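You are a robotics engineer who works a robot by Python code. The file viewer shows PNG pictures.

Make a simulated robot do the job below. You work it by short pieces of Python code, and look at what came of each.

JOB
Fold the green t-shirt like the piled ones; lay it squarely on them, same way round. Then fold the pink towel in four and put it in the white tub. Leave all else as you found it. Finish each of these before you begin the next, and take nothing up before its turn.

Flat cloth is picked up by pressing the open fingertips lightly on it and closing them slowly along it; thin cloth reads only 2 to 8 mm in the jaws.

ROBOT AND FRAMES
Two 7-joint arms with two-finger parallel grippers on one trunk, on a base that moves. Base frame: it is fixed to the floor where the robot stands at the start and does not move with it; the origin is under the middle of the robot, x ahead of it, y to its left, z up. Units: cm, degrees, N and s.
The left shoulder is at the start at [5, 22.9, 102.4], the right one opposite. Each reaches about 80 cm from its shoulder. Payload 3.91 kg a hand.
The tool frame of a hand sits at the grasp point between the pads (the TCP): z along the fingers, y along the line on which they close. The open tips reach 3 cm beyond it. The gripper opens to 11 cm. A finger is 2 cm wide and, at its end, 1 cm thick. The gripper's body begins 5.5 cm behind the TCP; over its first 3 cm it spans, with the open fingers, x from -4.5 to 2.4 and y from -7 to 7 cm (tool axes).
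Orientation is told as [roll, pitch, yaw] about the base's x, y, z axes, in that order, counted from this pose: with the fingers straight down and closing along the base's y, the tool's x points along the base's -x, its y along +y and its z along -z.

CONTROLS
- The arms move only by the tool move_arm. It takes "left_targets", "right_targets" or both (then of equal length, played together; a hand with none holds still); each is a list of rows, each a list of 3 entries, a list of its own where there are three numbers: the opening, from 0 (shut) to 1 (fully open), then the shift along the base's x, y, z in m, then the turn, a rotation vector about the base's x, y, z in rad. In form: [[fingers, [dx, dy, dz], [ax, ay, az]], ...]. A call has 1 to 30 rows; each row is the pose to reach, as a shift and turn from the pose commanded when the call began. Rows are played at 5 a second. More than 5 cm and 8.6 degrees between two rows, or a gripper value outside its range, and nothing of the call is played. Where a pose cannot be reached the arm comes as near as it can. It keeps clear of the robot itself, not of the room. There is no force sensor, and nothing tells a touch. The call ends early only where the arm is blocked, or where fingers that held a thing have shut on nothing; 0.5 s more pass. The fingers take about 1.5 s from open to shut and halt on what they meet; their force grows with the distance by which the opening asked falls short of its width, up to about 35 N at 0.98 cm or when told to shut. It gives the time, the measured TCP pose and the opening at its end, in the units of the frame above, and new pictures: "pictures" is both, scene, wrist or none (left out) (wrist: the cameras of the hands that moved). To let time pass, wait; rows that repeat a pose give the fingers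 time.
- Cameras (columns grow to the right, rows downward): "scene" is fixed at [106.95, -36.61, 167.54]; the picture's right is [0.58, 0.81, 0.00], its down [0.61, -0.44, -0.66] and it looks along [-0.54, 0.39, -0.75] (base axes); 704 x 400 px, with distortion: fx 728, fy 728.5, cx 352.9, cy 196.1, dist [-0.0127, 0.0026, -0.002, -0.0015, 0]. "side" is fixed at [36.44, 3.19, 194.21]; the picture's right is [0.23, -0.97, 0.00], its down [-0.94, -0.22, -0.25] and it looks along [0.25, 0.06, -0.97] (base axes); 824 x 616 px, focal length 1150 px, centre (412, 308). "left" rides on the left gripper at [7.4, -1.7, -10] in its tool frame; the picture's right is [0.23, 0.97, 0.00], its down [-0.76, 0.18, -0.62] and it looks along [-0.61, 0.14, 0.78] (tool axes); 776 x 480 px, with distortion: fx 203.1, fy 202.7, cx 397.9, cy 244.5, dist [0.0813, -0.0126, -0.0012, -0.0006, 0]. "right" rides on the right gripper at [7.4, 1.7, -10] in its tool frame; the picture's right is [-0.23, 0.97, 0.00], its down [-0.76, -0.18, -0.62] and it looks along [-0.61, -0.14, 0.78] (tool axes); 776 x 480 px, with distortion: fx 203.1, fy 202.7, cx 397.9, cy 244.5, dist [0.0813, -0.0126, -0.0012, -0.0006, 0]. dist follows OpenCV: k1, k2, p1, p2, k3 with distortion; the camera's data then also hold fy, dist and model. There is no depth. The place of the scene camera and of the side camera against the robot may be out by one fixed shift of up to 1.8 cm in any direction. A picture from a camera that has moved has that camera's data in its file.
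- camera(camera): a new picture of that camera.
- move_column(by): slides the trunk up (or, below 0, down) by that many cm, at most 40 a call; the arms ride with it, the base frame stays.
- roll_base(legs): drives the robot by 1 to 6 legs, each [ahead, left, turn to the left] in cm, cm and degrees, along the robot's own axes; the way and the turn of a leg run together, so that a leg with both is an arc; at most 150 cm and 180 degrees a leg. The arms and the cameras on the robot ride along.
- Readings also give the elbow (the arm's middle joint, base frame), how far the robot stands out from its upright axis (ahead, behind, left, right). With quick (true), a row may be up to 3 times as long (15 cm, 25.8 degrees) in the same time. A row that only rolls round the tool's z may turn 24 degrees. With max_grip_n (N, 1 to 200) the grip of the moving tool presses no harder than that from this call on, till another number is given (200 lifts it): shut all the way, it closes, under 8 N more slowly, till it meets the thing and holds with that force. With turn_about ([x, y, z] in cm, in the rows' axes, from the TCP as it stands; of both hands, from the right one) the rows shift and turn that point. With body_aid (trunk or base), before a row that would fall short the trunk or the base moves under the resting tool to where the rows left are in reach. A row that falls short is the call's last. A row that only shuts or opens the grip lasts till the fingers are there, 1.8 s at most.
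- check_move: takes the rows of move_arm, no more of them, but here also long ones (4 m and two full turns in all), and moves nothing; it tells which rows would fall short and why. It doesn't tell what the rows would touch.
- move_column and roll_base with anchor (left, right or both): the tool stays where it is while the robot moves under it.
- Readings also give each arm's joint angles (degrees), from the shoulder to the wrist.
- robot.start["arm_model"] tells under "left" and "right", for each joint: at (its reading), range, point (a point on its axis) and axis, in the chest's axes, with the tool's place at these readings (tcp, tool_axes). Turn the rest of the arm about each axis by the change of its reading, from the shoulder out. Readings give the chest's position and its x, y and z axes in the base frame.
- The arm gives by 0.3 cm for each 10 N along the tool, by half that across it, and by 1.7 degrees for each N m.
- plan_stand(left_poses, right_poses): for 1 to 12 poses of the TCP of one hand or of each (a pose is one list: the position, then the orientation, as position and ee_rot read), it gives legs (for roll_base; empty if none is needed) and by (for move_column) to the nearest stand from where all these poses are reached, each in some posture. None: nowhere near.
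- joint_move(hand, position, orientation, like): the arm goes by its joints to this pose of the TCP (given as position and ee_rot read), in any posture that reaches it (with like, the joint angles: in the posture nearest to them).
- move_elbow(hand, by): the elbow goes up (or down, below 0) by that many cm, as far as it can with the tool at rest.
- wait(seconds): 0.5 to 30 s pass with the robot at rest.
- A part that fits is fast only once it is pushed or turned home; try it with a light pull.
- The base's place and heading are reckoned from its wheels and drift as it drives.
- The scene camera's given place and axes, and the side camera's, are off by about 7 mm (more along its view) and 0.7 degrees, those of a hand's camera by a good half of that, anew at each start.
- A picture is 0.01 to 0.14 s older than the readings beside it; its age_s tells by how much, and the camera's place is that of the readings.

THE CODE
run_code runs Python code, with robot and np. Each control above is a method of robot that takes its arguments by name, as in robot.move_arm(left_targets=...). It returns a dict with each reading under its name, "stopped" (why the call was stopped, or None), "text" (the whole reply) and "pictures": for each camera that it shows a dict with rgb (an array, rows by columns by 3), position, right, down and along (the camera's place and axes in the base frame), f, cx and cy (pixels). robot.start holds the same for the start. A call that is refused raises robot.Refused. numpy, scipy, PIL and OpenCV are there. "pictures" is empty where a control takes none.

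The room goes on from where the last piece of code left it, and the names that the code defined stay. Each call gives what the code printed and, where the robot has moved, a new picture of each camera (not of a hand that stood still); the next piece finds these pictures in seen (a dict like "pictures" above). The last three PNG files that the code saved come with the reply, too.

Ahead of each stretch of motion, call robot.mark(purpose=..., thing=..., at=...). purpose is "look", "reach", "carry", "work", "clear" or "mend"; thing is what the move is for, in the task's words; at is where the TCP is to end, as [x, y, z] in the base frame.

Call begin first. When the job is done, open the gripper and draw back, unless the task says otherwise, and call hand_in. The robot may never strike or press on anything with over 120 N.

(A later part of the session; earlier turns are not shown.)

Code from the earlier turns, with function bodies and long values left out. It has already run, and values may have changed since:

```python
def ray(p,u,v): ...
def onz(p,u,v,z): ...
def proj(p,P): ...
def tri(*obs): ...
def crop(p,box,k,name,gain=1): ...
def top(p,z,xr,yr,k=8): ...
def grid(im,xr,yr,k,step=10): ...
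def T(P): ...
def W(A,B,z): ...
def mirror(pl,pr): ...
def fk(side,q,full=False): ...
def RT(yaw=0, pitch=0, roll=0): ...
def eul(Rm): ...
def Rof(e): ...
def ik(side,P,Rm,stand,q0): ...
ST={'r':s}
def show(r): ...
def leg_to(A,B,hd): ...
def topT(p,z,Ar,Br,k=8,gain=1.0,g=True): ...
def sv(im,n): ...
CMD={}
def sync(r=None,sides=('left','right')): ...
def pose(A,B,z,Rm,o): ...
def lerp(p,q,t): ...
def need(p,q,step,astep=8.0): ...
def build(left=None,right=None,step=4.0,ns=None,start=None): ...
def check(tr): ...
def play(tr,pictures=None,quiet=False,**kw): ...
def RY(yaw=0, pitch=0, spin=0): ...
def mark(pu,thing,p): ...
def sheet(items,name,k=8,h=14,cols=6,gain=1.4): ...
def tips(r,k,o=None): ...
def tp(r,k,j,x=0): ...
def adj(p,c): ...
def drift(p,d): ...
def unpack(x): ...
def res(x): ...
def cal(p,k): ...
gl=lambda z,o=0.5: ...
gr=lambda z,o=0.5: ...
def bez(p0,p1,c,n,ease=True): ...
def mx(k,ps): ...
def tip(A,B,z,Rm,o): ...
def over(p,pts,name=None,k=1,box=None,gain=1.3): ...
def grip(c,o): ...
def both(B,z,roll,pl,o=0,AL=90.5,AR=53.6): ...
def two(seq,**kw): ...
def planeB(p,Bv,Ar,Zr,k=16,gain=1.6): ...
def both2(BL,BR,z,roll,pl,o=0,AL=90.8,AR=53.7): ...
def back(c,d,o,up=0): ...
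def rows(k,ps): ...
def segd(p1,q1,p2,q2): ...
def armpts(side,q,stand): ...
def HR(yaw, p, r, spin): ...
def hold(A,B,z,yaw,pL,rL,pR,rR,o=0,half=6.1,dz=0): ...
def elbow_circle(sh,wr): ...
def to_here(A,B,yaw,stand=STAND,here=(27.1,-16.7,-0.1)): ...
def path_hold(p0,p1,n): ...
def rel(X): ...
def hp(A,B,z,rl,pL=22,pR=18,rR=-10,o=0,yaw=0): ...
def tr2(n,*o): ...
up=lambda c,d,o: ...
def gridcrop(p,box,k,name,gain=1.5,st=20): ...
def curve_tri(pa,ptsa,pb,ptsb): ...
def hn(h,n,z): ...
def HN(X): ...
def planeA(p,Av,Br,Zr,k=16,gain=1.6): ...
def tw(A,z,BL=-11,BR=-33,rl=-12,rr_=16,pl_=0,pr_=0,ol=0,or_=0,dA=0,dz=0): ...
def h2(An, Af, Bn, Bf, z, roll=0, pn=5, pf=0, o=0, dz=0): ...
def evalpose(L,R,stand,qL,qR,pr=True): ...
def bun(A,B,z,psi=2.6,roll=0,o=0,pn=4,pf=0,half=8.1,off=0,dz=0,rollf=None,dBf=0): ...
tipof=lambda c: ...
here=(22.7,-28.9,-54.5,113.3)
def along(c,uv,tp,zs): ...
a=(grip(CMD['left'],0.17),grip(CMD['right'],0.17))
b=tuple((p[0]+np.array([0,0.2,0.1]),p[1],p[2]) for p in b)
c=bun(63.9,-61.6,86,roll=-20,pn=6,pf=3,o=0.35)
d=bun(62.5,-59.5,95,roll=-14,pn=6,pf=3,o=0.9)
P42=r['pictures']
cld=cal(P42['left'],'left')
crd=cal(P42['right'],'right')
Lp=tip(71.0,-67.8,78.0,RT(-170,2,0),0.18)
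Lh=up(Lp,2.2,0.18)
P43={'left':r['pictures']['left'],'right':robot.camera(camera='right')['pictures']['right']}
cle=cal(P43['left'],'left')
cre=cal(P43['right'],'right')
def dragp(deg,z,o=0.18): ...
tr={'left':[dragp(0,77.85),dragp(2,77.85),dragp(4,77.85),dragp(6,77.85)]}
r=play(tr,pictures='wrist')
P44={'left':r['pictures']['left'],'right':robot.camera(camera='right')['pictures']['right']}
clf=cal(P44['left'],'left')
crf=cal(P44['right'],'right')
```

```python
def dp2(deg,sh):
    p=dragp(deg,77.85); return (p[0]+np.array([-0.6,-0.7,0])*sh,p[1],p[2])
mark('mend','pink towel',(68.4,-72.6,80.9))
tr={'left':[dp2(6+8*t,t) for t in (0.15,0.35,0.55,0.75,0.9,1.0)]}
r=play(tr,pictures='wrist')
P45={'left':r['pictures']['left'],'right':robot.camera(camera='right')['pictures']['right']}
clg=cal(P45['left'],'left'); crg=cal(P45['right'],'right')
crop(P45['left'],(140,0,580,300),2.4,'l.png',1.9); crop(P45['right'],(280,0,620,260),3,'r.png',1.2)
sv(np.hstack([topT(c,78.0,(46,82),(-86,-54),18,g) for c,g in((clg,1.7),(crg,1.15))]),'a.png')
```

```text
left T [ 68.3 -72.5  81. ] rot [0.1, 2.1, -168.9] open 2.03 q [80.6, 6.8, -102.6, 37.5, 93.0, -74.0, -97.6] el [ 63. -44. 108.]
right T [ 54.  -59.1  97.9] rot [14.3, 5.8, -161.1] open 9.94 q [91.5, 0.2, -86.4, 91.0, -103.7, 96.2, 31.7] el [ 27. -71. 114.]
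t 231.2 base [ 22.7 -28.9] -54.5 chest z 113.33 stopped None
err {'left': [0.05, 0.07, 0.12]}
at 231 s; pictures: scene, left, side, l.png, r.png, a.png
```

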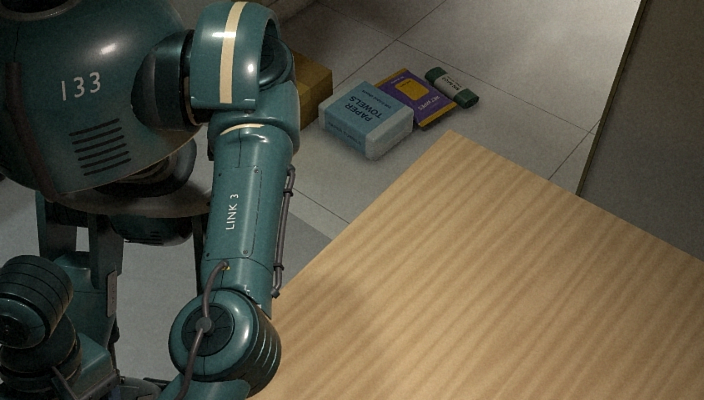

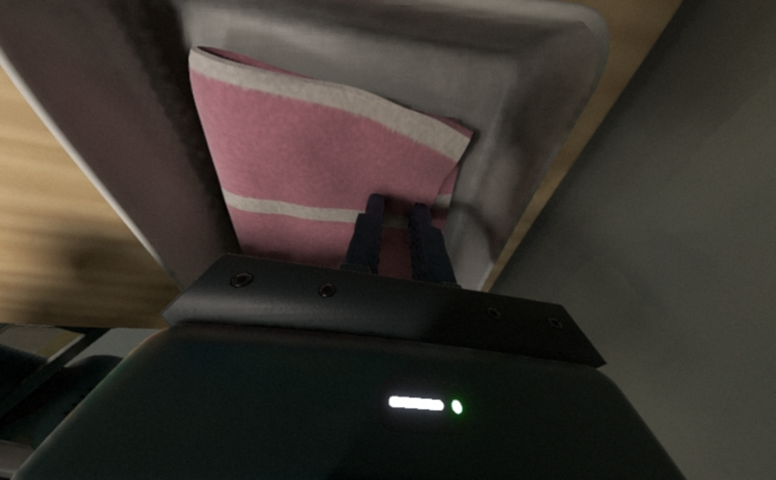

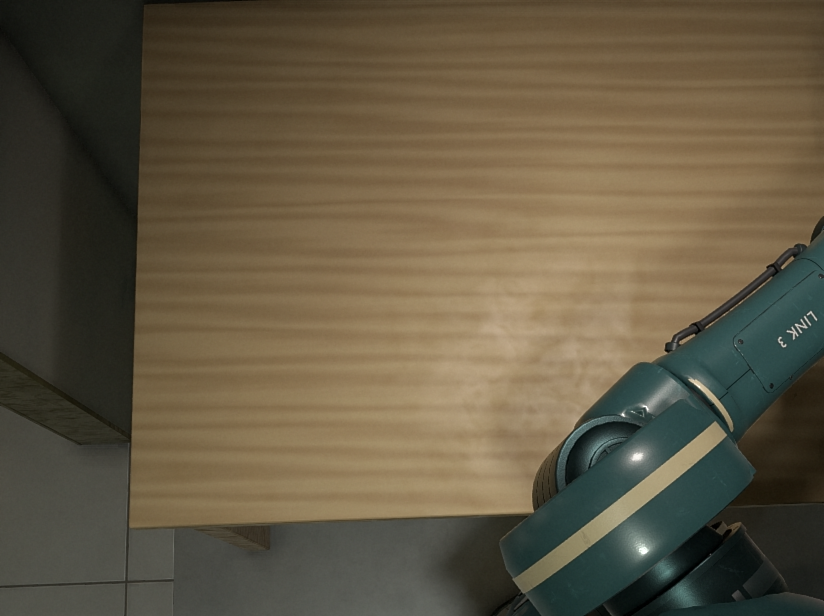

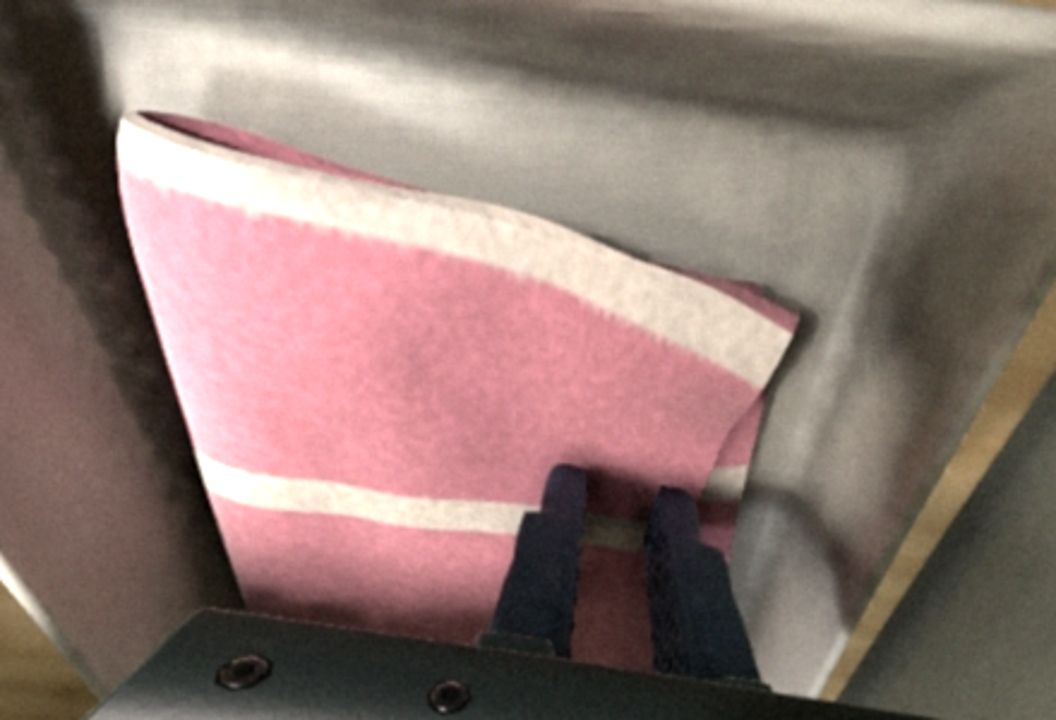

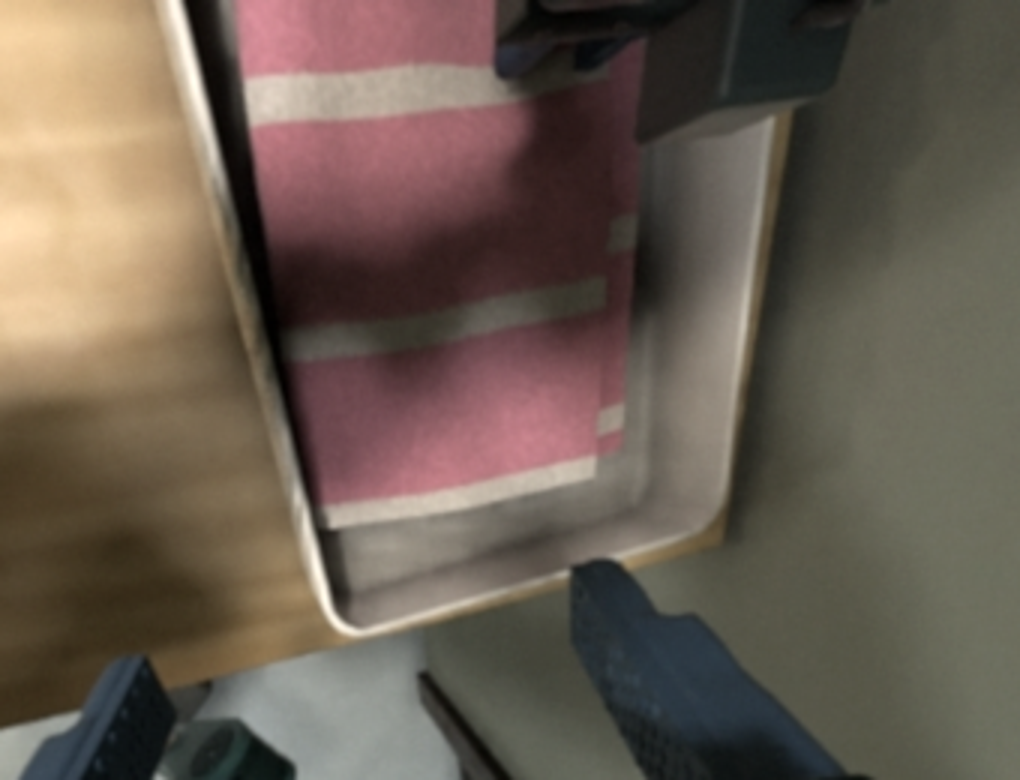

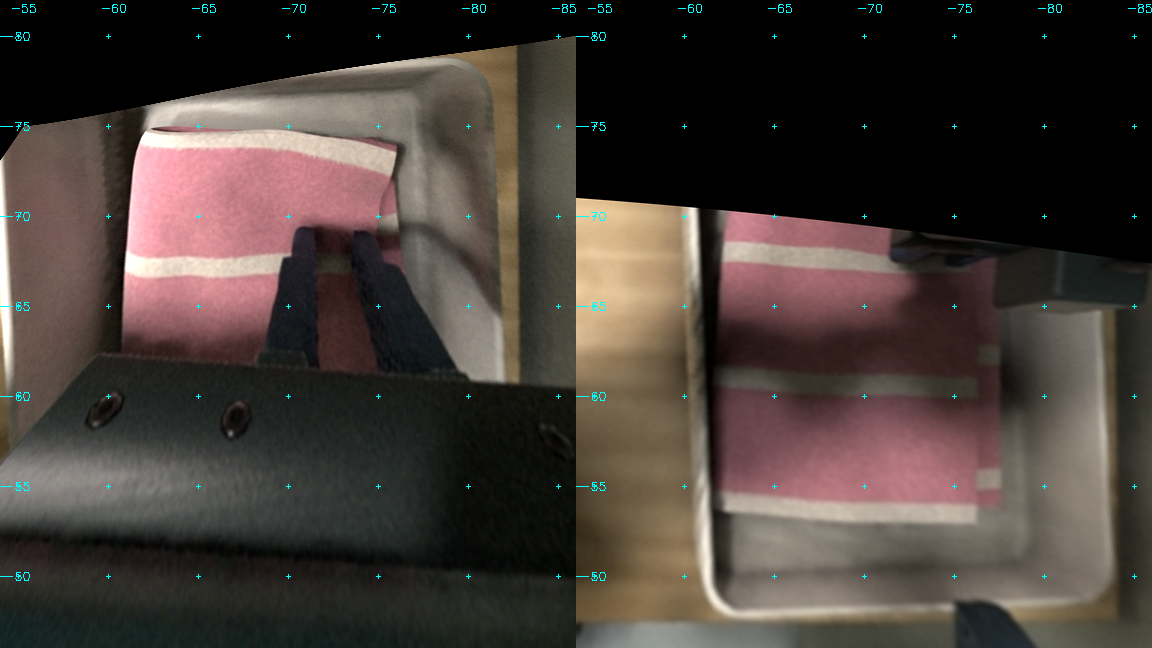

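```python
p1=up(CMD['left'],1.2,0.18); p2=up(CMD['left'],4.5,0.22)
Le=tip(78,-46,103,RT(-180,34,-16),1.0); Re=tip(46,-52,99,RT(-180,10,-14),1.0)
trl=[p1,p2]+bez(p2,Le,(69.5,-70,104),15)
trr=[CMD['right']]*2+bez(CMD['right'],Re,(CMD['right'][0]+Re[0])/2,15)
tr={'left':trl,'right':trr}
print(mx('left',trl),mx('right',trr))
ql=np.array(ST['r']['left_joint angles']);qr=np.array(ST['r']['right_joint angles'])
for i in (4,7,10,13,16): ql,qr,_=evalpose(trl[i],trr[i],here,ql,qr)
rc=robot.check_move(left_targets=rows('left',trl),right_targets=rows('right',trr)); print(rc['text'])
if 'every row is in reach' in rc['text']:
    mark('clear','pink towel',tuple(Le[0]))
    r=play(tr,pictures='wrist')
    P46=r['pictures']
    clh=cal(P46['left'],'left'); crh=cal(P46['right'],'right')
    crop(P46['left'],(330,20,700,340),3,'l.png',1.7)
    sv(np.hstack([topT(clh,z,(44,108),(-88,-46),12,1.7) for z in (78,83.5)]),'a.png')
```

```text
(np.float64(3.3), np.float64(3.0)) (np.float64(1.02), np.float64(0.4))
eL=0.0 eR=0.0 dL=55.6 dR=44.2 worstB=-70.8 ff=17.1 fh=15.6 qL [  92.   15. -102.   57.   91.  -79.  -87.] qR [  92.    1.  -86.   95. -103.   97.   35.] elL [ 67. -41. 114.] elR [ 26. -71. 114.]
eL=0.0 eR=0.0 dL=50.6 dR=41.8 worstB=-71.2 ff=19.3 fh=18.7 qL [ 100.   26. -103.   76.   86.  -82.  -76.] qR [  92.    3.  -84.  101. -102.   99.   40.] elL [ 70. -36. 118.] elR [ 25. -71. 115.]
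eL=0.0 eR=0.0 dL=43.7 dR=39.4 worstB=-71.4 ff=20.6 fh=20.2 qL [ 108.   39. -104.   96.   80.  -85.  -67.] qR [  93.    3.  -83.  107. -101.  101.   46.] elL [ 73. -29. 121.] elR [ 25. -71. 115.]
eL=0.0 eR=0.0 dL=36.3 dR=37.2 worstB=-71.4 ff=21.5 fh=21.4 qL [ 114.   56. -105.  115.   72.  -89.  -64.] qR [ 94.   3. -81. 112. -99. 102.  51.] elL [ 74. -20. 121.] elR [ 25. -71. 116.]
eL=0.0 eR=0.0 dL=31.1 dR=35.9 worstB=-71.3 ff=24.2 fh=24.1 qL [ 117.   70. -105.  126.   66.  -91.  -67.] qR [ 95.   3. -80. 116. -98. 103.  55.] elL [ 74. -12. 118.] elR [ 25. -71. 116.]
every row is in reach
left T [ 76.3 -45.3 105.3] rot [19.3, 32.5, -154.3] open 10.99 q [120.3, 70.8, -108.8, 127.2, 66.5, -90.0, -66.1] el [ 74. -12. 119.]
right T [ 45.5 -51.2 101.8] rot [14.1, 9.6, -162.6] open 10.96 q [98.3, 3.1, -83.1, 115.8, -95.2, 99.4, 55.8] el [ 25. -71. 118.]
t 235.0 base [ 22.7 -28.9] -54.5 chest z 113.36 stopped None
err {'left': [-0.02, 0.05, -0.06], 'right': [0.04, 0.06, -0.03]}
at 235 s; pictures: scene, right, left, side, l.png, a.png
```

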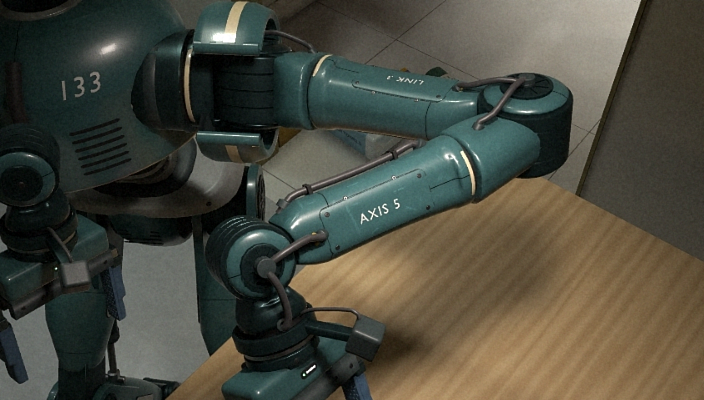

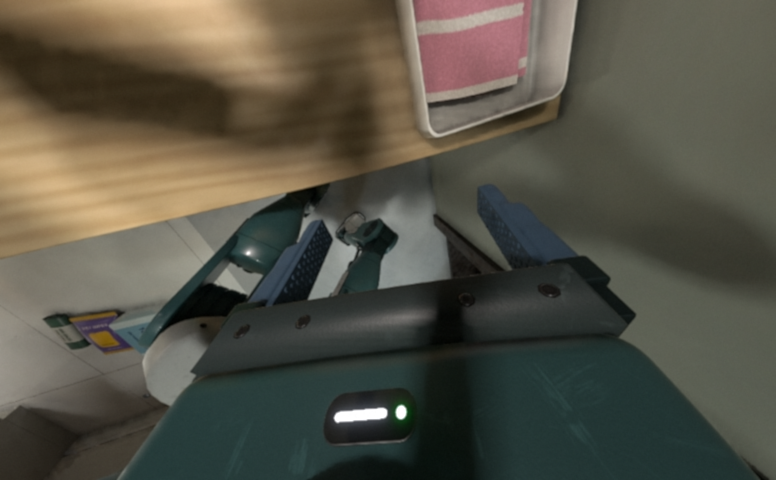

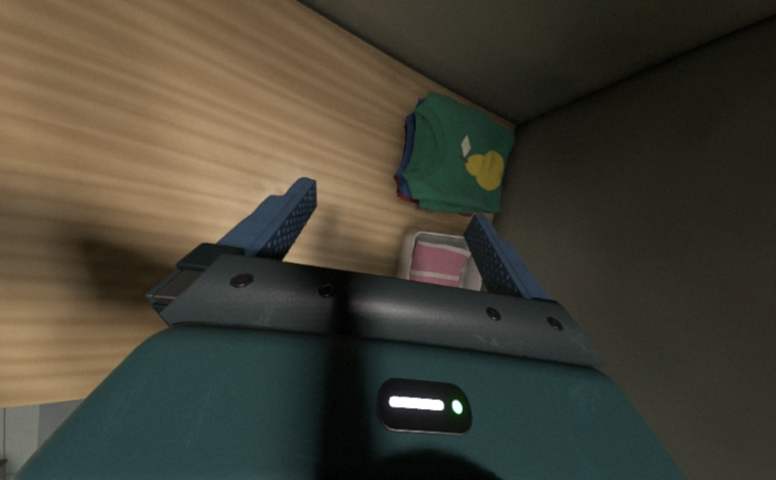

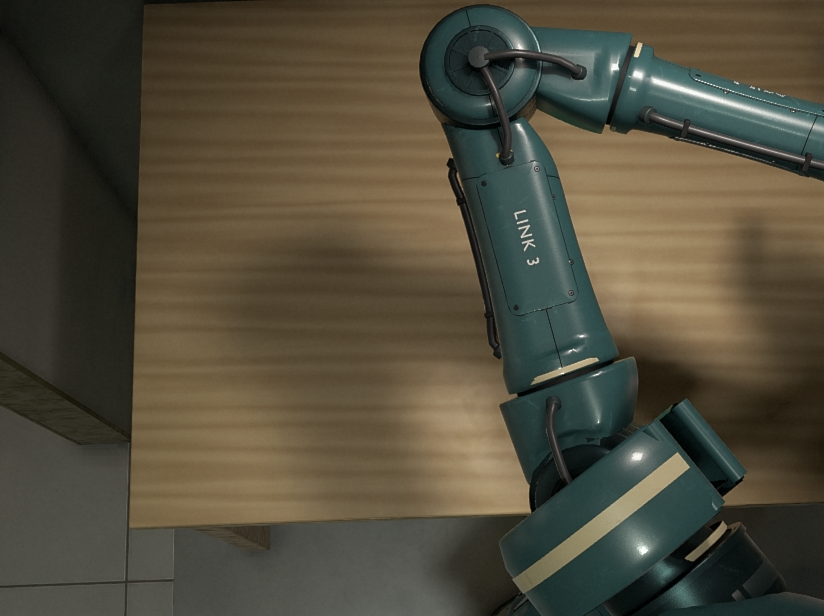

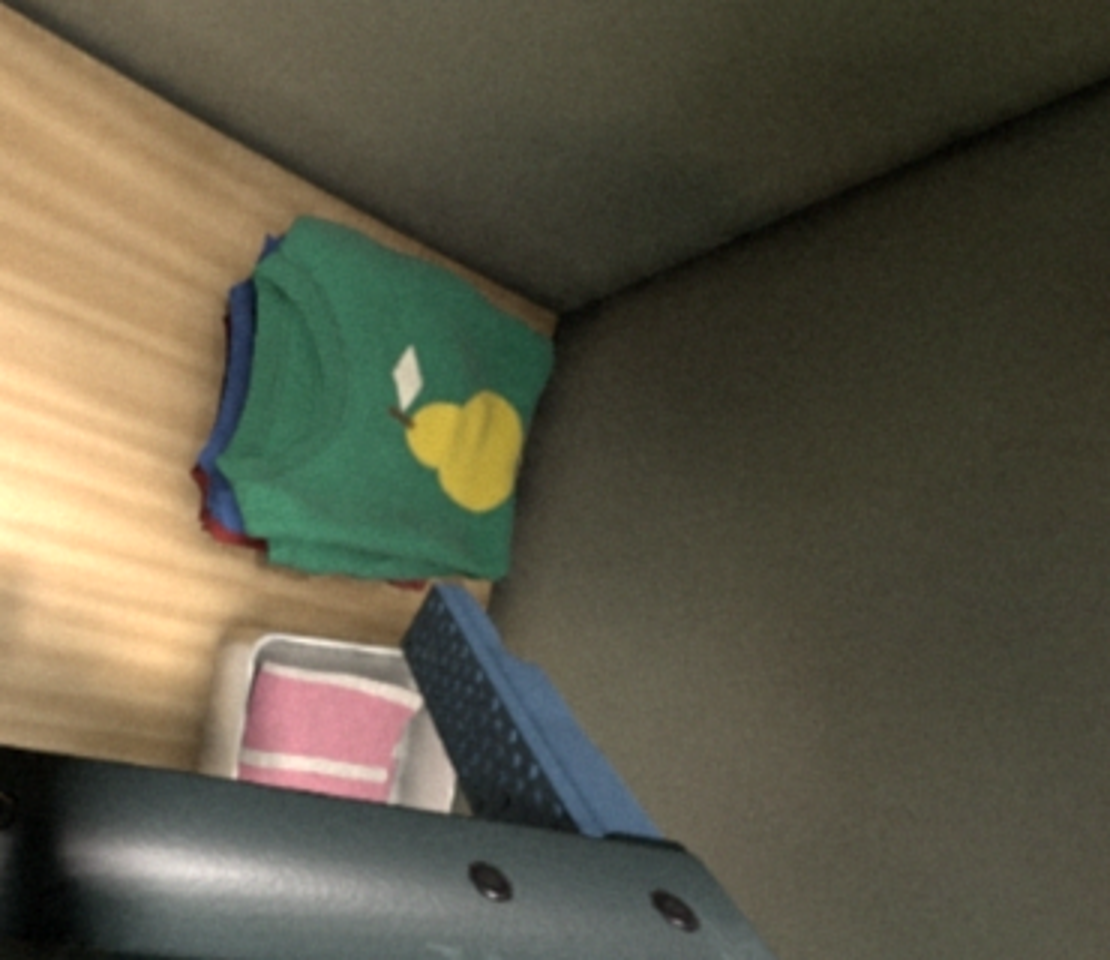

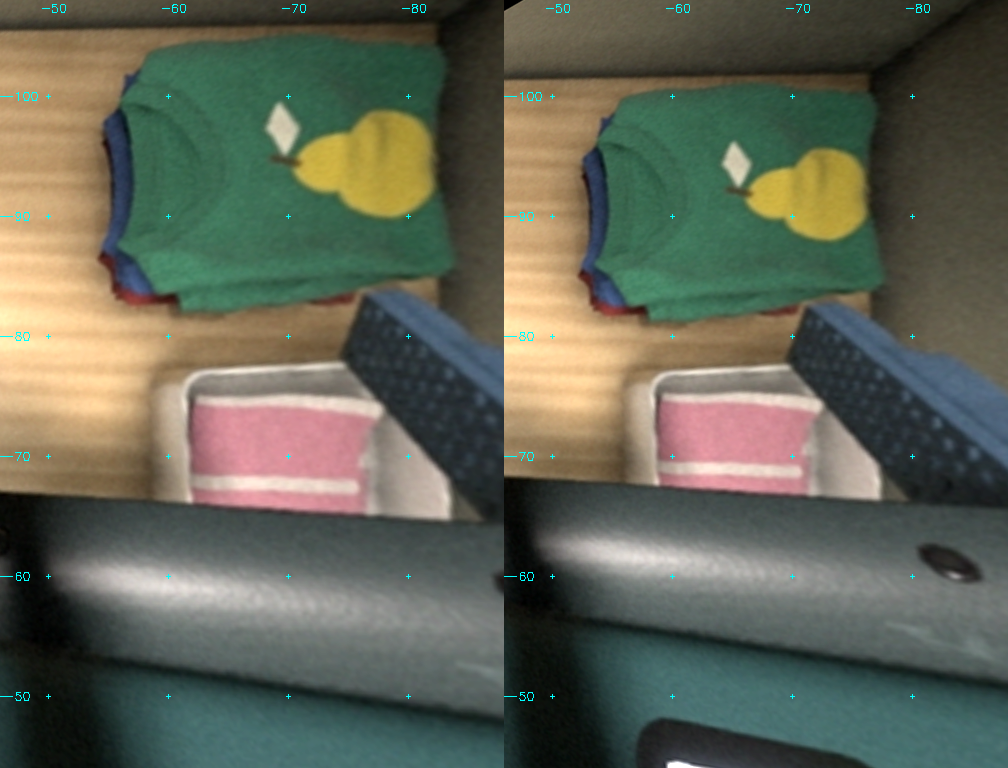

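Request:
hand_in()

```text
Handed in.
```

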